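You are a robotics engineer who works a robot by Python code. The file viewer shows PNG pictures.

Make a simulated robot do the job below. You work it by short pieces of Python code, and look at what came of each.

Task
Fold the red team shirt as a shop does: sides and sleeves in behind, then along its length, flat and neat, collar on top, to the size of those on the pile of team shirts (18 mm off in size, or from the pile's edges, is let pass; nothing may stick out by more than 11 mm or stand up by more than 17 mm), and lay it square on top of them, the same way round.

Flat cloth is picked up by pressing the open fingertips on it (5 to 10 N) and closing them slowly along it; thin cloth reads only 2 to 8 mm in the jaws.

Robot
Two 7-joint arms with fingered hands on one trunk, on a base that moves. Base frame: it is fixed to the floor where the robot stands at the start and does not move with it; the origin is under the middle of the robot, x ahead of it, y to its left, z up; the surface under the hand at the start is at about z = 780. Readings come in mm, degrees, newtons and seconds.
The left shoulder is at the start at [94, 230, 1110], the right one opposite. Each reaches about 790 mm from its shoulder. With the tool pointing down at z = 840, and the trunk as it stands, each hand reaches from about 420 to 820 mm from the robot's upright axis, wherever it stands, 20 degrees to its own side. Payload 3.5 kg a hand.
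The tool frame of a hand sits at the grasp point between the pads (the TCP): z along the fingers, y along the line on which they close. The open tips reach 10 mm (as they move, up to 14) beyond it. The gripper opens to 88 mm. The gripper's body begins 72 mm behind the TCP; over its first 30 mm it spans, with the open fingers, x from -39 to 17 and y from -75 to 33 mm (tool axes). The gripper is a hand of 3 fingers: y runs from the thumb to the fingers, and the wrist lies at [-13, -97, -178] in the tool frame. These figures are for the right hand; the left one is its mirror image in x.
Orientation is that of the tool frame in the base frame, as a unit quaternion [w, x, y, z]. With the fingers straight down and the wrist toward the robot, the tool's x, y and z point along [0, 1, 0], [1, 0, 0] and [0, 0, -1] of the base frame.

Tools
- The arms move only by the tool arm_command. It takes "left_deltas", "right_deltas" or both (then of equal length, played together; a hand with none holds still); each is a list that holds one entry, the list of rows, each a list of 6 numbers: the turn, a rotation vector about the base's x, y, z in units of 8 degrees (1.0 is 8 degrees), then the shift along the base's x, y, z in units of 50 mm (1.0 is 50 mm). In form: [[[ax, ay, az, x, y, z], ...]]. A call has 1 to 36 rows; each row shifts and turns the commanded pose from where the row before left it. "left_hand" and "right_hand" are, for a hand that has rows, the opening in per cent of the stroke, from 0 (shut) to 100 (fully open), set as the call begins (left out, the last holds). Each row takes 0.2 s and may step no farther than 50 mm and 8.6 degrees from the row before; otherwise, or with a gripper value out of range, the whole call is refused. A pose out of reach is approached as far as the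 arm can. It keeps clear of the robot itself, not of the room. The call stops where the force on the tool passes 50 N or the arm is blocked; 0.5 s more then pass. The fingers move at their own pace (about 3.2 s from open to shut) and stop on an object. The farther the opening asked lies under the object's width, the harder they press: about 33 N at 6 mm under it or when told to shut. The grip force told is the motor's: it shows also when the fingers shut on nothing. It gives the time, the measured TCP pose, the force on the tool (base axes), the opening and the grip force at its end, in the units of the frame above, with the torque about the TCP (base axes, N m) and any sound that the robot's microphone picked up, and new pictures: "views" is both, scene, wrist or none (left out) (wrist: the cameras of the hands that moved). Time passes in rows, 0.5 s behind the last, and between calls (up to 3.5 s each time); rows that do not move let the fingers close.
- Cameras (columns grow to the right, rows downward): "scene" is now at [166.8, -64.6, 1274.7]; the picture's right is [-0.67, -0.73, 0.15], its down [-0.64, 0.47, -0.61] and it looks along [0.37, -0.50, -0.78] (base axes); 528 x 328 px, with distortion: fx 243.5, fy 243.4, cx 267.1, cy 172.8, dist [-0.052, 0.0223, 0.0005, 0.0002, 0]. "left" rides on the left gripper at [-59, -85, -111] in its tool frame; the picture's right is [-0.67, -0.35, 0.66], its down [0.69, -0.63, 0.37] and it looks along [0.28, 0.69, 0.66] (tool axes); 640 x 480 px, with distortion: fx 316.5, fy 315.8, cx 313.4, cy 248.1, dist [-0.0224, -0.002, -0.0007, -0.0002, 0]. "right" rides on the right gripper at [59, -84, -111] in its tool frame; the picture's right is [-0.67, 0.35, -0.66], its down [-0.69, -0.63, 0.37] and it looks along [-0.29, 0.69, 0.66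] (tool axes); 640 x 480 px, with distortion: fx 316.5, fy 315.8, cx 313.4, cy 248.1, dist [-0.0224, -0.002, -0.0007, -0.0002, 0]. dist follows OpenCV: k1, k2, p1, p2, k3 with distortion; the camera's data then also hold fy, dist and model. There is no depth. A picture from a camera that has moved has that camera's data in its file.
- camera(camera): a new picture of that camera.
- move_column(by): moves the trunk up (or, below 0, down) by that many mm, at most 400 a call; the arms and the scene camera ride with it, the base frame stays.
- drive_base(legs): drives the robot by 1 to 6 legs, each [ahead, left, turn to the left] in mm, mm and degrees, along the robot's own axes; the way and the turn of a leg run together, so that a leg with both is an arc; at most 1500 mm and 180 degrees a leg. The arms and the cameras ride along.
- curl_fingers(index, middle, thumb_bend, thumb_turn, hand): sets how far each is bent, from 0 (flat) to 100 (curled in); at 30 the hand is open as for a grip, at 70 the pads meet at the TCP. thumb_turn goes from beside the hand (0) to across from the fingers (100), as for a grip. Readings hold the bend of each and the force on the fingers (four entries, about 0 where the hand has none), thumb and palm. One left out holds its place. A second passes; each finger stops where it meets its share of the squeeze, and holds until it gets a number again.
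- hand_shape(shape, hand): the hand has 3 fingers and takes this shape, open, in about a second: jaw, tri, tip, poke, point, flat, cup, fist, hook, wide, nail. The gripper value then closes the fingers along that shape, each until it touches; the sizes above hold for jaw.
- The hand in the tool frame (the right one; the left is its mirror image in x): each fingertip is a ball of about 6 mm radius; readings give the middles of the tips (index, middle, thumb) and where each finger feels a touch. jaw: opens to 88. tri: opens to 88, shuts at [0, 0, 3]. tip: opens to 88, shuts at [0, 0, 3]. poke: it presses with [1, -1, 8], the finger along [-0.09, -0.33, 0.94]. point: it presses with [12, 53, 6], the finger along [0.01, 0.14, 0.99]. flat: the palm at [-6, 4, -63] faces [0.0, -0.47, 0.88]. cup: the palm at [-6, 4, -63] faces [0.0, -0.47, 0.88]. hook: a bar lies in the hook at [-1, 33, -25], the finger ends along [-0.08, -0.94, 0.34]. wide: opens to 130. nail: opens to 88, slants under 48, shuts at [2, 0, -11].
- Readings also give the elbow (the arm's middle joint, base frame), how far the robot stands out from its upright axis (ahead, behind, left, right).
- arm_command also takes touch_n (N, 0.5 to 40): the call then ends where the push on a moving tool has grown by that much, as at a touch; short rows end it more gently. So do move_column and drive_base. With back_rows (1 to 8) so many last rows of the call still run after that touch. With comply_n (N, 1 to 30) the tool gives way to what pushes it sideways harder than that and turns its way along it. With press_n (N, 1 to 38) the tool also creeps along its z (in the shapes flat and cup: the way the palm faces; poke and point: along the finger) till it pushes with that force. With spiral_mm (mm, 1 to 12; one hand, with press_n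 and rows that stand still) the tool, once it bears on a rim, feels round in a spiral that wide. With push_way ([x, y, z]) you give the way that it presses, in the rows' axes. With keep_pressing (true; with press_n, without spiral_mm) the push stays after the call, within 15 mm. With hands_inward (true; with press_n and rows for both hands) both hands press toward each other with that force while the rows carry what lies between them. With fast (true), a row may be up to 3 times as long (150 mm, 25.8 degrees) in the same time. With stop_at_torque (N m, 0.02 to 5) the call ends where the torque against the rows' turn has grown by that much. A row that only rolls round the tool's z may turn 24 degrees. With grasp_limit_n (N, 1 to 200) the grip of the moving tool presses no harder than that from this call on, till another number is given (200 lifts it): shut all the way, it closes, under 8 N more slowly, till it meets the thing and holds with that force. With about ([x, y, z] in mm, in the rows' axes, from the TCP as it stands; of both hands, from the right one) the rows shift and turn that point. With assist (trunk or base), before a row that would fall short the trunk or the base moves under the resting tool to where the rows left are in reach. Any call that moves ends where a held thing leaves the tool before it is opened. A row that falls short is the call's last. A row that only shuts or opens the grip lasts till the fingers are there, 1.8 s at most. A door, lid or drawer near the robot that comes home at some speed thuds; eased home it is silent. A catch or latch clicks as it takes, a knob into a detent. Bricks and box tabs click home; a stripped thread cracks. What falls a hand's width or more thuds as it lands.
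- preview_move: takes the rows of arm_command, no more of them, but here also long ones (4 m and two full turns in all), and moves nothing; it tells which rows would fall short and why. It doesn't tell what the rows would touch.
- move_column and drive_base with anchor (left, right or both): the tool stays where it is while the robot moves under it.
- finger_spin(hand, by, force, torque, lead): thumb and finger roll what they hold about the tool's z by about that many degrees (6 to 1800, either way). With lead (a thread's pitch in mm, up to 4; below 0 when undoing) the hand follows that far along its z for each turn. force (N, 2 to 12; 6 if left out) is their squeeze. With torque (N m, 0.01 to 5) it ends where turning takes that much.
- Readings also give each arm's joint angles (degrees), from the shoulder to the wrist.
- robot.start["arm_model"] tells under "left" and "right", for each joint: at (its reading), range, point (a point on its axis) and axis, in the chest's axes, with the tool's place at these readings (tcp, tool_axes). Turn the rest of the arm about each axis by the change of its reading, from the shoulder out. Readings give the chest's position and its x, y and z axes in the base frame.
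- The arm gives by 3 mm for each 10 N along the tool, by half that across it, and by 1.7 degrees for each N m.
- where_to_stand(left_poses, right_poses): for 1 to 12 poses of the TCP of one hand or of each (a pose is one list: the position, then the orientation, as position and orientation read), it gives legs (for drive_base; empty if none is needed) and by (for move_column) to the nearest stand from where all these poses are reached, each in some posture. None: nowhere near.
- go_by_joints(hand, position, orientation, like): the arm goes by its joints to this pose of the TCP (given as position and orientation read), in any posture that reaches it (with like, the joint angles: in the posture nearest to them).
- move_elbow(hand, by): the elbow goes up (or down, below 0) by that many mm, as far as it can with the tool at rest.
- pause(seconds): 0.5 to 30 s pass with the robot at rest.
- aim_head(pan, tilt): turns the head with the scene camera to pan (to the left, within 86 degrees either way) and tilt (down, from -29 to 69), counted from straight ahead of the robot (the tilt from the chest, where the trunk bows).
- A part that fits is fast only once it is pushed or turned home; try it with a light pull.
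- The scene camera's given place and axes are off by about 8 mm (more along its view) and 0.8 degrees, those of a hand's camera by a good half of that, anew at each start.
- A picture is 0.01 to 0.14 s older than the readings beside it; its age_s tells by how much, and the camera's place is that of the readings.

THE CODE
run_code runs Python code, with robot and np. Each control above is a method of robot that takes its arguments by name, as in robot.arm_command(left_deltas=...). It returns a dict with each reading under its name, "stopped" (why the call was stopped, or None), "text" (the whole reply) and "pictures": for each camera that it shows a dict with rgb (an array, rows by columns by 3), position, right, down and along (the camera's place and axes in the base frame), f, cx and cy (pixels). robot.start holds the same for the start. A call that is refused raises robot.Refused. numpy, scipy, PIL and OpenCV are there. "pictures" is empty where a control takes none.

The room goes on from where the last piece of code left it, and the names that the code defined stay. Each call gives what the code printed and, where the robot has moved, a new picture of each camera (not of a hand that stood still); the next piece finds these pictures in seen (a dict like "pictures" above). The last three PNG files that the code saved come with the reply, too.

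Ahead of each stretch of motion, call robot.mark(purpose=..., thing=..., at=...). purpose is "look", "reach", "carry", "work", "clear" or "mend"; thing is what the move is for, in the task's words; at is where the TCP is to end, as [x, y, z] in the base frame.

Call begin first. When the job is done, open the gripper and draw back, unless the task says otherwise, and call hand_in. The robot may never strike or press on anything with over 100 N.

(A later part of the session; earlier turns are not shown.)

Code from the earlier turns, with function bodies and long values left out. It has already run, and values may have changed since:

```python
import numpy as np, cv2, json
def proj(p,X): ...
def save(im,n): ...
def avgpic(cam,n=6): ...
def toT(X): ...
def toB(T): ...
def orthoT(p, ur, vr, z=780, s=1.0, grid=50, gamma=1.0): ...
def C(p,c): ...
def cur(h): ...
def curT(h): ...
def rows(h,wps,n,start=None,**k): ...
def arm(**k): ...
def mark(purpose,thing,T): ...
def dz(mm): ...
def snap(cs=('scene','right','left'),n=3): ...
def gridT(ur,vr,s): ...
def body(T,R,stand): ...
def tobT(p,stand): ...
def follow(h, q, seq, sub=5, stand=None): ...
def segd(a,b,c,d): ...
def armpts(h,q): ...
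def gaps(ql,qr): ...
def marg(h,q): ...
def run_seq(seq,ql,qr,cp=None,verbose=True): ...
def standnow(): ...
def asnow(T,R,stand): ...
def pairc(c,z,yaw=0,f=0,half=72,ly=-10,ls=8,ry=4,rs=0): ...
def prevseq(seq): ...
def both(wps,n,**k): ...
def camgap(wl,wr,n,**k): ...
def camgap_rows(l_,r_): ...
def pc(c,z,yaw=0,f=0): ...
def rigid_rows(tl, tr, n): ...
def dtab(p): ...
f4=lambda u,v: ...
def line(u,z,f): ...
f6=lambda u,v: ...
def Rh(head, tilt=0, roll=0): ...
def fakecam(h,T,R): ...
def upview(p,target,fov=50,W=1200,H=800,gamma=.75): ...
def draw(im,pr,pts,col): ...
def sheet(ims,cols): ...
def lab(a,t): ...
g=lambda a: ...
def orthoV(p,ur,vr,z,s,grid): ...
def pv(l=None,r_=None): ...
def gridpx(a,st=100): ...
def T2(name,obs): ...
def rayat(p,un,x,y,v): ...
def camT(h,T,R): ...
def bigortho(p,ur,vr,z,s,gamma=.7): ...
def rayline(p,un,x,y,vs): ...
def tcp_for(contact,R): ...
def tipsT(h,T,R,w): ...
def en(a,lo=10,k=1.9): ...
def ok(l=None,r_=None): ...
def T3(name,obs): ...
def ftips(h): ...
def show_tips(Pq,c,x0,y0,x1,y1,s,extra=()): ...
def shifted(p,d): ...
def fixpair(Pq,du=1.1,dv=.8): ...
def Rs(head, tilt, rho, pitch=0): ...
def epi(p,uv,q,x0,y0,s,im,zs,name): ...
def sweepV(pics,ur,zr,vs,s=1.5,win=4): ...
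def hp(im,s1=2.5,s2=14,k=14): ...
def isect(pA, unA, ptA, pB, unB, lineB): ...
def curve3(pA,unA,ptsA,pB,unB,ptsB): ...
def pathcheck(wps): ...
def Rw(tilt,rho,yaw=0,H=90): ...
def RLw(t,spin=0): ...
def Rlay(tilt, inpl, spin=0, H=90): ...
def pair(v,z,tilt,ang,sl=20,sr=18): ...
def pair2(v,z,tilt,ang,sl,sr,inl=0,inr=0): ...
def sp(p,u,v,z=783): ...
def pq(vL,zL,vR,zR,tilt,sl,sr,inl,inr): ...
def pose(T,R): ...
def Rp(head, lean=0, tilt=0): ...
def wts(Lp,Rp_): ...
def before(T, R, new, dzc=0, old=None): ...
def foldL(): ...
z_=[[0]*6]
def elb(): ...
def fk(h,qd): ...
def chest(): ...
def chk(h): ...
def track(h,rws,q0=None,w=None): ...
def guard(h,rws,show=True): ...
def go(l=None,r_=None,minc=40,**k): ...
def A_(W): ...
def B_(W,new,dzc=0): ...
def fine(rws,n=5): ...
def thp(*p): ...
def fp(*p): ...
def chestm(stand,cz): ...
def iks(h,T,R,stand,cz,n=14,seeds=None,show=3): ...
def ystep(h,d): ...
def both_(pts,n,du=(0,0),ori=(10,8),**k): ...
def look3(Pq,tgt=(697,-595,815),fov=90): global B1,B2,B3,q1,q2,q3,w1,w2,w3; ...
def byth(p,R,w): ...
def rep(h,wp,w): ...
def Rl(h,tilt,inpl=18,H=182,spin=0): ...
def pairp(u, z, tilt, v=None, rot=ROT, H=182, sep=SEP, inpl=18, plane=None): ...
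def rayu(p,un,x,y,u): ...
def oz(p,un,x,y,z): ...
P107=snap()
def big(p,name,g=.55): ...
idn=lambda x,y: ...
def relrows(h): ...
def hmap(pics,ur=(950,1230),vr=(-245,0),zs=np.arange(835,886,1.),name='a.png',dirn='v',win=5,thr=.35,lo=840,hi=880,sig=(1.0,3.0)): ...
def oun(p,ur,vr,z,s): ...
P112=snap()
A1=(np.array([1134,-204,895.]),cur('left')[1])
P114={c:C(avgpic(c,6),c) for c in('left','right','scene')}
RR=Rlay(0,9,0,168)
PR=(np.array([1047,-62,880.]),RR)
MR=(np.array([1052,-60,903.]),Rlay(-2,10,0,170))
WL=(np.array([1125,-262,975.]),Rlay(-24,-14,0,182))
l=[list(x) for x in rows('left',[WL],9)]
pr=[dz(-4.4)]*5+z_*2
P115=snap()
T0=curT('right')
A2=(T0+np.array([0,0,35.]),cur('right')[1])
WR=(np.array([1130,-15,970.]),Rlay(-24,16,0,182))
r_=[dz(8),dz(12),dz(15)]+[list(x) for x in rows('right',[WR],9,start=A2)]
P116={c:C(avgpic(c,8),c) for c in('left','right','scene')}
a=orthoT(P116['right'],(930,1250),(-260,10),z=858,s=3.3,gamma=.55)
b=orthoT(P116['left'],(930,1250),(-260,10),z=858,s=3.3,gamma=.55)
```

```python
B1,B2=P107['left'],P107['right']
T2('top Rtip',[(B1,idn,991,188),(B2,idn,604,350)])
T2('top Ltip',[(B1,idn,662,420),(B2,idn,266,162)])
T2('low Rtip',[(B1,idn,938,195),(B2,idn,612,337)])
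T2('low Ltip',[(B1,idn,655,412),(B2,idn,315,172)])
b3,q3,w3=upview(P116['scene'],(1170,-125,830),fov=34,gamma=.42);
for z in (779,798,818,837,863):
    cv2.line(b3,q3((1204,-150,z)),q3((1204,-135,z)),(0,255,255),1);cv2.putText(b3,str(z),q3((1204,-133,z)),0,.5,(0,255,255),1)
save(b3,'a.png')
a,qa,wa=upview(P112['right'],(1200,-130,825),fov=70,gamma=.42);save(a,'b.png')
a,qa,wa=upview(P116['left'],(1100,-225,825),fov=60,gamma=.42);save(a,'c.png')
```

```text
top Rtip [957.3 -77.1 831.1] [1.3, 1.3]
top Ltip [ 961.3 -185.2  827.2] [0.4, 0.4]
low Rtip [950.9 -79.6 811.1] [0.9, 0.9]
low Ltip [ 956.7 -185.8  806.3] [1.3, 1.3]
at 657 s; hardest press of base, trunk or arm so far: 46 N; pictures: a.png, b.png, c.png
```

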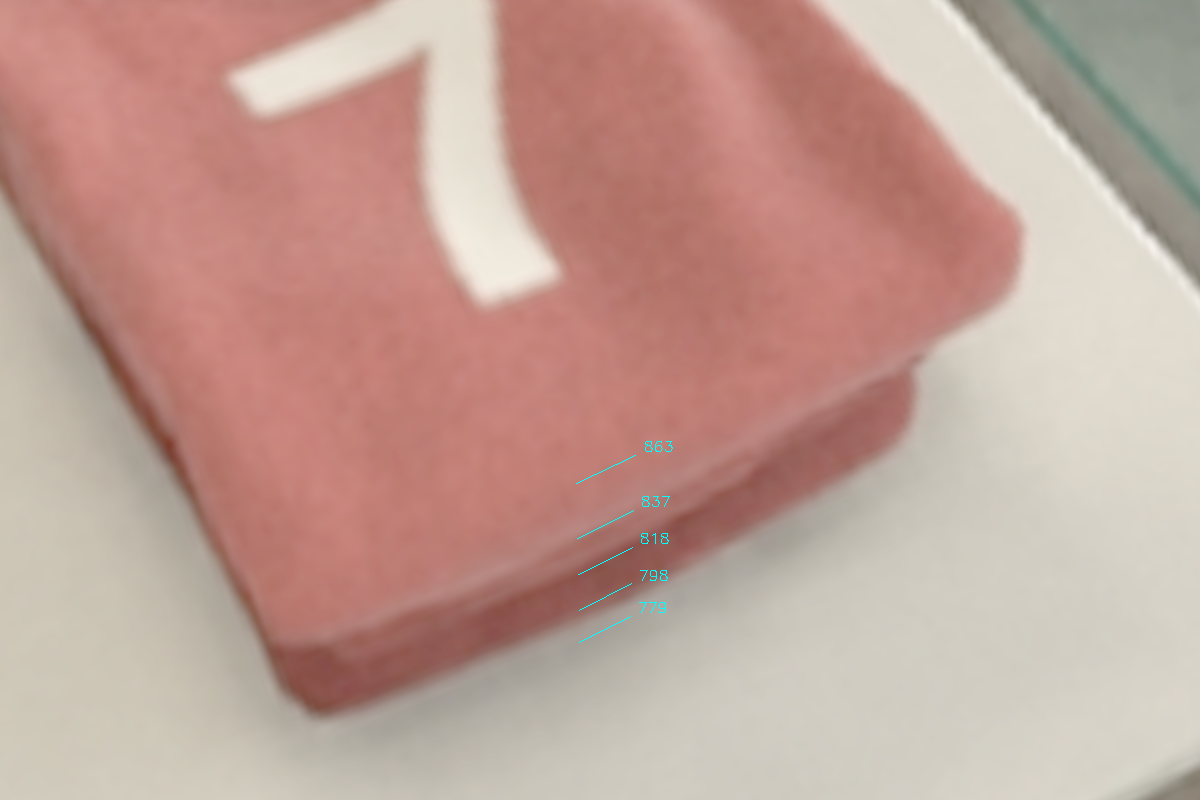

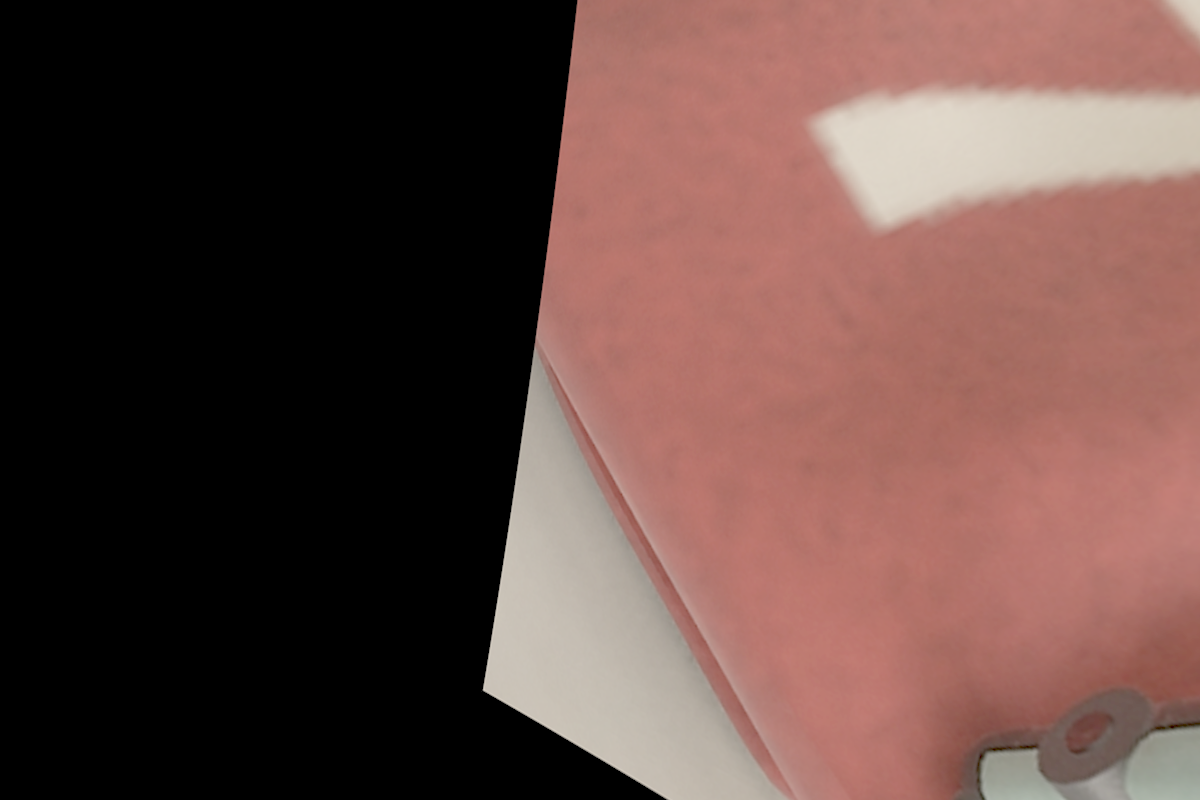

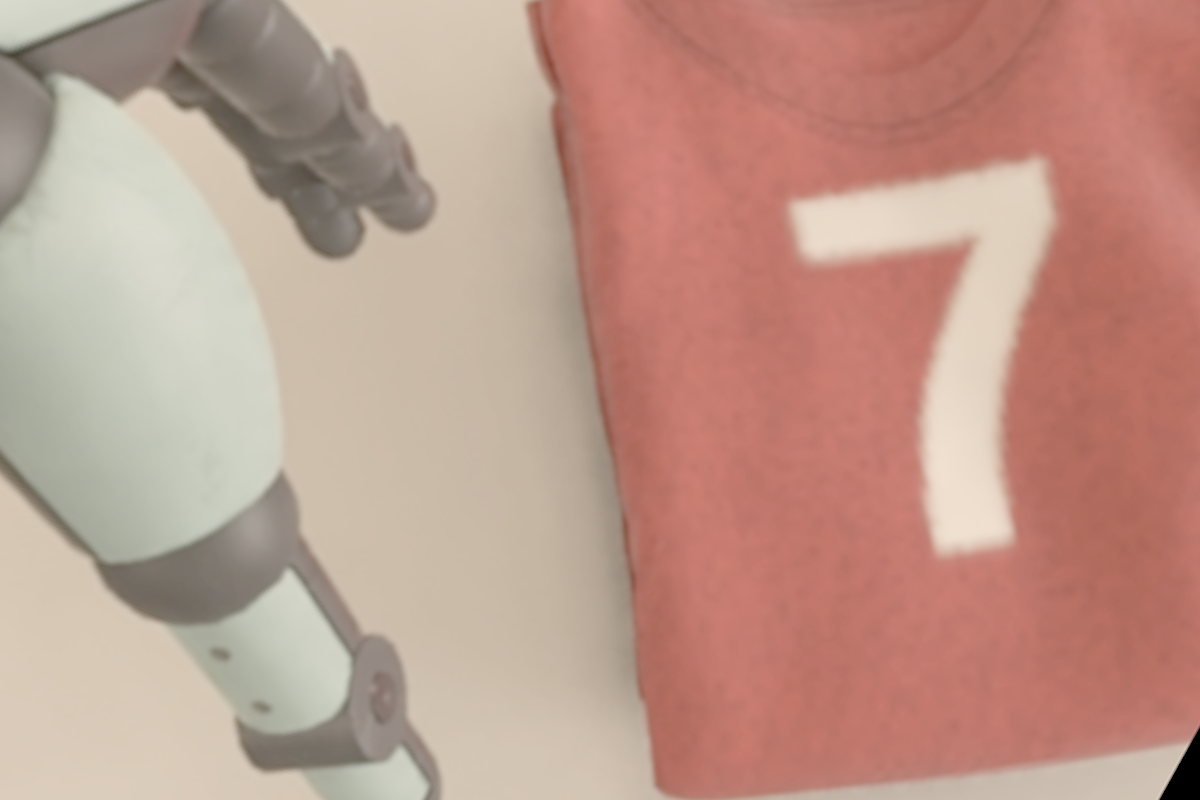

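```python
def edge(p,us,side,z=858):
    out=[]
    for u in us:
        vs=np.arange(-60,15,.25) if side>0 else np.arange(-200,-262,-.25)
        X=np.array([toB(np.array([u,v,z])) for v in vs]);uv=proj(p,X).astype(np.float32)
        c=cv2.remap(p['rgb'].astype(np.float32),uv[None,:,0],uv[None,:,1],cv2.INTER_LINEAR)[0]
        g=c[:,1]; 
        if (c.sum(1)==0).any() and (c.sum(1)==0).argmax()<5: out.append(np.nan);continue
        f=c[:,1]/(c[:,0]+1e-3);i=np.where((f>.62)|(c.sum(1)==0))[0]
        out.append(vs[i[0]] if len(i) and c[i[0]].sum()>0 else np.nan)
    return np.array(out)
us=np.arange(1000,1201,15.)
for c in('right','left','scene'): print(c,edge(P116[c],us,1).round(1))
cs=toT(P116['scene']['position']);cl=toT(P116['left']['position'])
er=edge(P116['right'],us,1)
es=edge(P116['scene'],us,1);el=edge(P116['left'],us,1)
print('u      ',us)
print('z scene',(cs[2]-(cs[2]-858)*(er-2-cs[1])/(es-cs[1])).round())
print('z left ',(cl[2]-(cl[2]-858)*(er-2-cl[1])/(el-cl[1])).round())
print('left edge',edge(P116['left'],us,-1).round(1))
H6=hmap([P116['right'],P114['right'],P116['left'],P114['left']],thr=.2,dirn='v',win=7,name='a.png',sig=(1.2,4.0))
im=orthoT(P116['scene'],(900,1320),(-330,70),z=858,s=2.2,gamma=.6);save(im,'b.png')
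```

```text
right [-27.2 -27.  -27.5 -27.2 -26.  -24.2 -23.  -22.  -21.8 -21.2 -20.8 -20.2
 -19.8 -20.5]
left [-25.8 -24.2 -23.  -23.  -22.5 -21.2 -20.2 -19.2 -18.    nan   nan   nan
   nan   nan]
scene [-31.2 -29.8 -29.  -28.8 -27.8 -26.8 -25.8 -24.5 -23.5 -22.5 -20.8 -21.2
 -20.2 -22.5]
u       [1000. 1015. 1030. 1045. 1060. 1075. 1090. 1105. 1120. 1135. 1150. 1165.
 1180. 1195.]
z scene [854. 857. 859. 859. 858. 857. 857. 857. 858. 859. 861. 860. 861. 858.]
z left  [863. 864. 867. 866. 865. 865. 864. 864. 865.  nan  nan  nan  nan  nan]
left edge [-233.2 -230.  -230.5 -229.2 -228.5 -228.2 -227.5 -226.5 -225.  -223.8
 -223.8 -223.8 -224.5 -223. ]
at 657 s; hardest press of base, trunk or arm so far: 46 N; pictures: a.png, b.png
```

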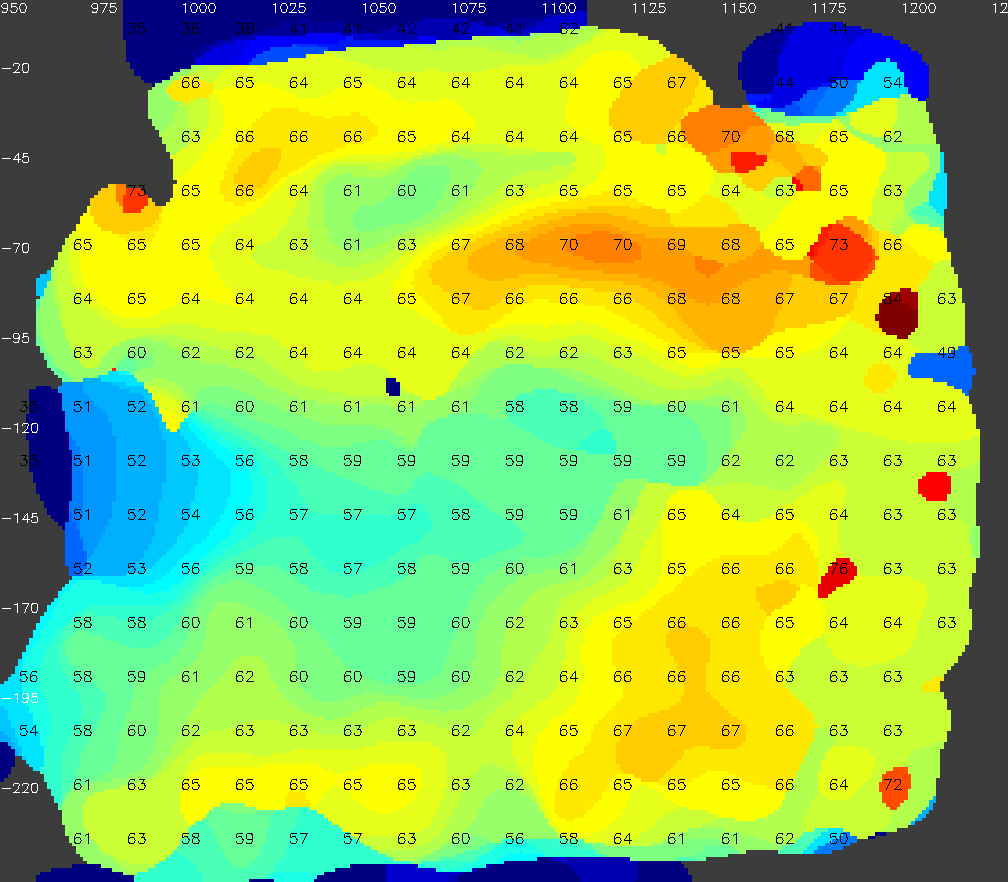

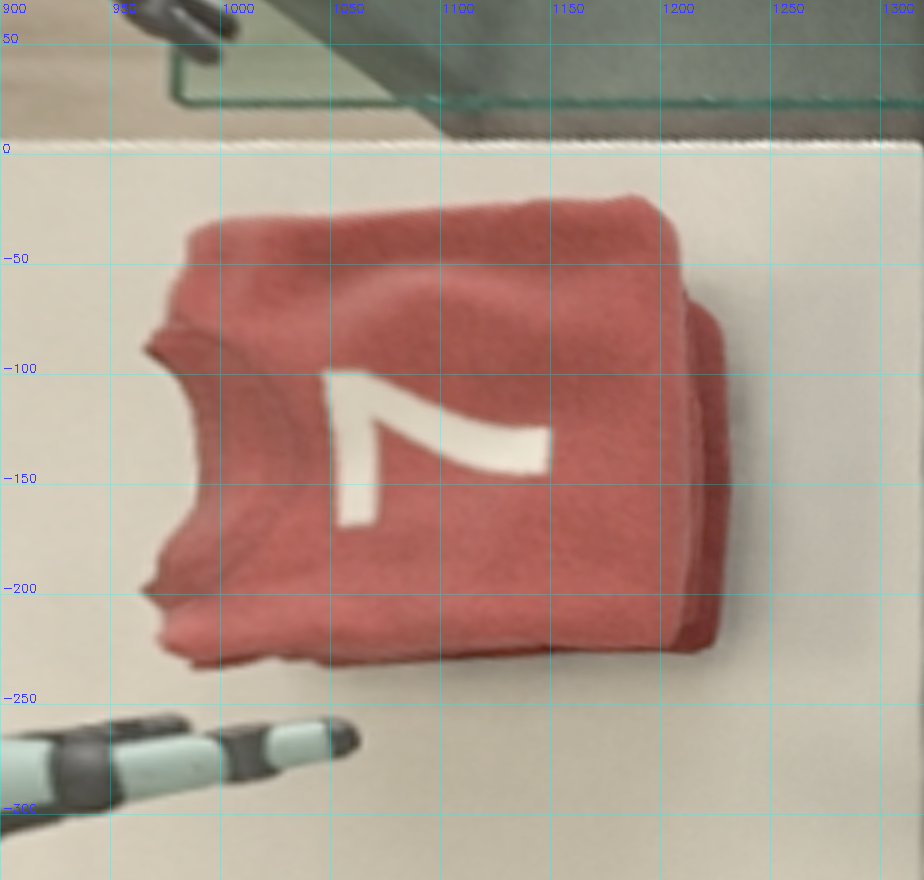

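```python
WL=(np.array([1175,-335,1030.]),Rlay(-22,-14,0,182));WR=(np.array([1175,25,1030.]),Rlay(-22,16,0,182))
l=rows('left',[WL],8);r_=rows('right',[WR],8)
mark('clear','folded red team shirt',(1175,25,1030))
q=go(l,r_,left_hand=100,right_hand=100)
P117={c:C(avgpic(c,6),c) for c in('left','right','scene')}
a,qa,wa=upview(P117['left'],(1085,-130,835),fov=55,gamma=.55);save(a,'a.png')
a,qa,wa=upview(P117['right'],(1085,-120,835),fov=60,gamma=.55);save(a,'b.png')
```

```text
left elbow clearance 332 end elbow [1249. -675. 1218.] q [118.  76. -75. 131. 130. -92. 125.]
right elbow clearance 276 end elbow [1425.  256. 1161.] q [ 85.  95. -48. 119. 139. -96.  78.]
t 659.0 stopped None {"left joints allow a turn about the tool's z of": [120.0, -60.0], "right joints allow a turn about the tool's z of": [70.0, -60.0], 'hardest press of base, trunk or arm so far': '46 N', 'stops so far': 1}
left T [1175.  -335.7 1029.7] zT [ 0.35  0.25 -0.9 ] yT [-0.93 -0.03 -0.37] F_T [-0.4  1.2  0. ] w 86.5 g 0.1 ff [0.1, 0.0, 0.0, 0.1, 0.0, 0.0] q [118.  76. -75. 131. 130. -92. 125.]
right T [1175.1   24.2 1030.1] zT [ 0.37 -0.26 -0.89] yT [-0.93 -0.02 -0.38] F_T [ 2.5 -0.8  0.9] w 79.2 g 0.0 ff [0.0, 0.0, 0.1, 0.0, 0.1, 0.0] q [ 85.  95. -49. 119. 139. -96.  79.]
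elbows L [1251. -675. 1218.] R [1426.  257. 1161.]
at 662 s; hardest press of base, trunk or arm so far: 46 N; pictures: scene, right, left, a.png, b.png
```

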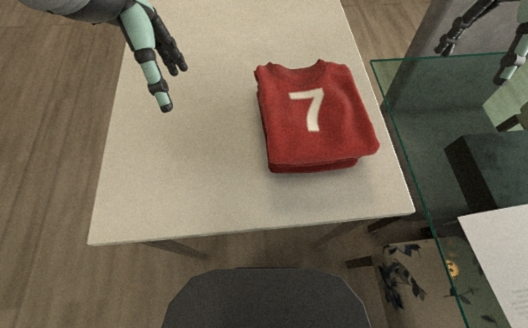

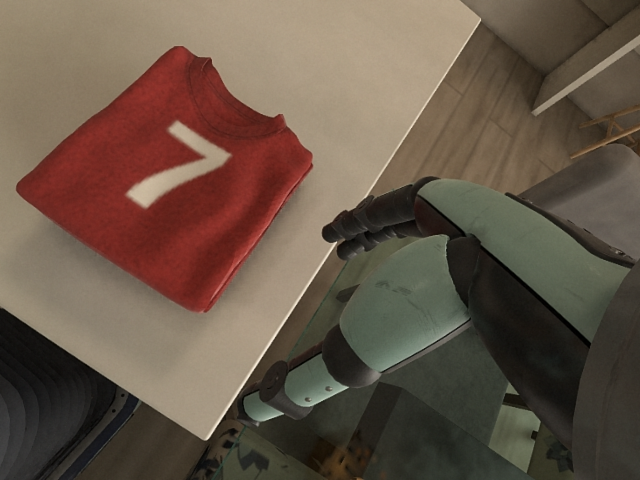

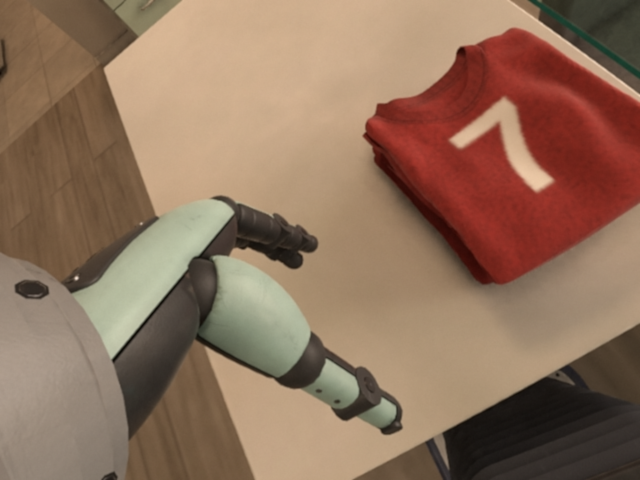

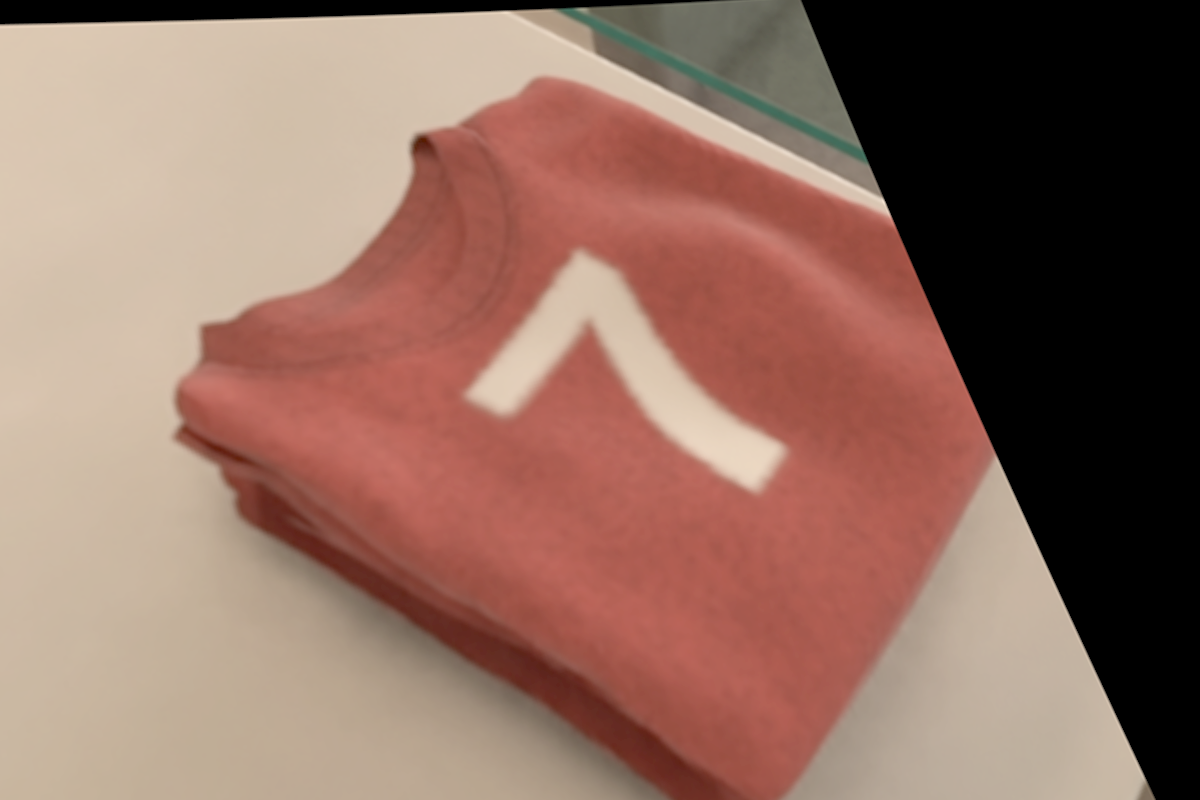

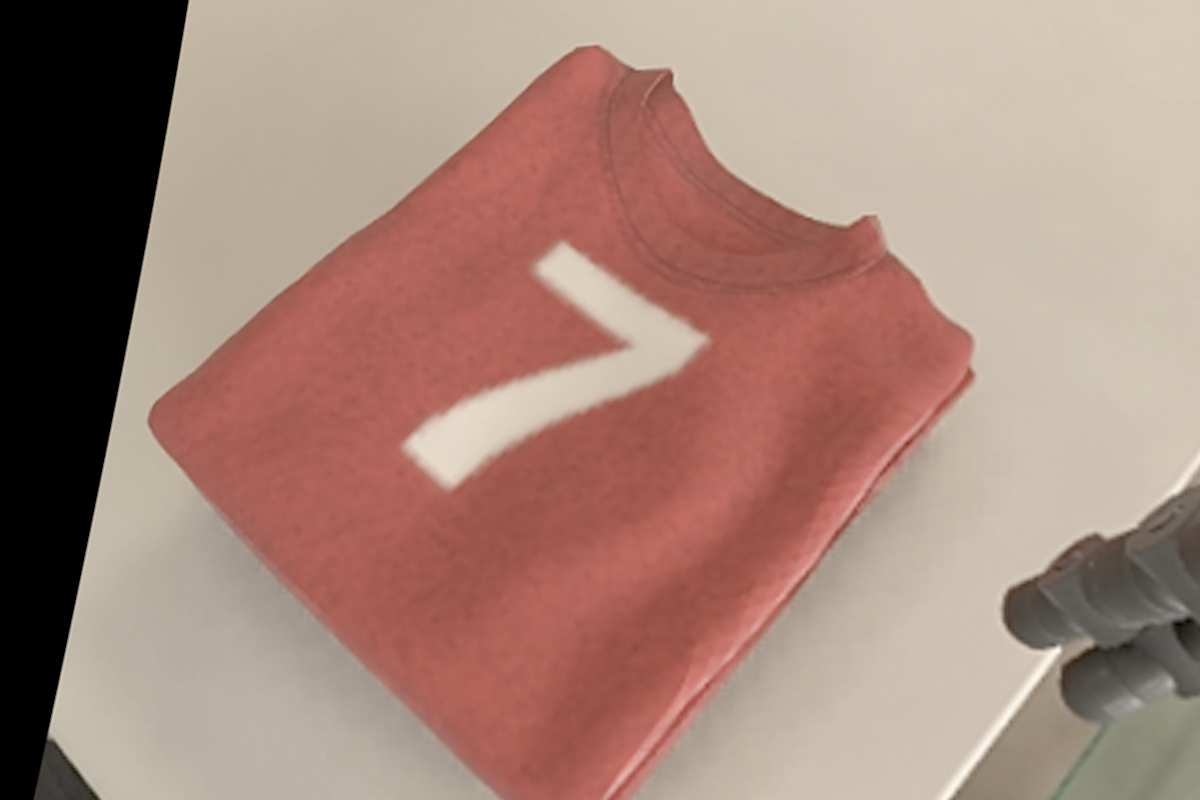

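Request:
hand_in()

```text
Handed in.
```

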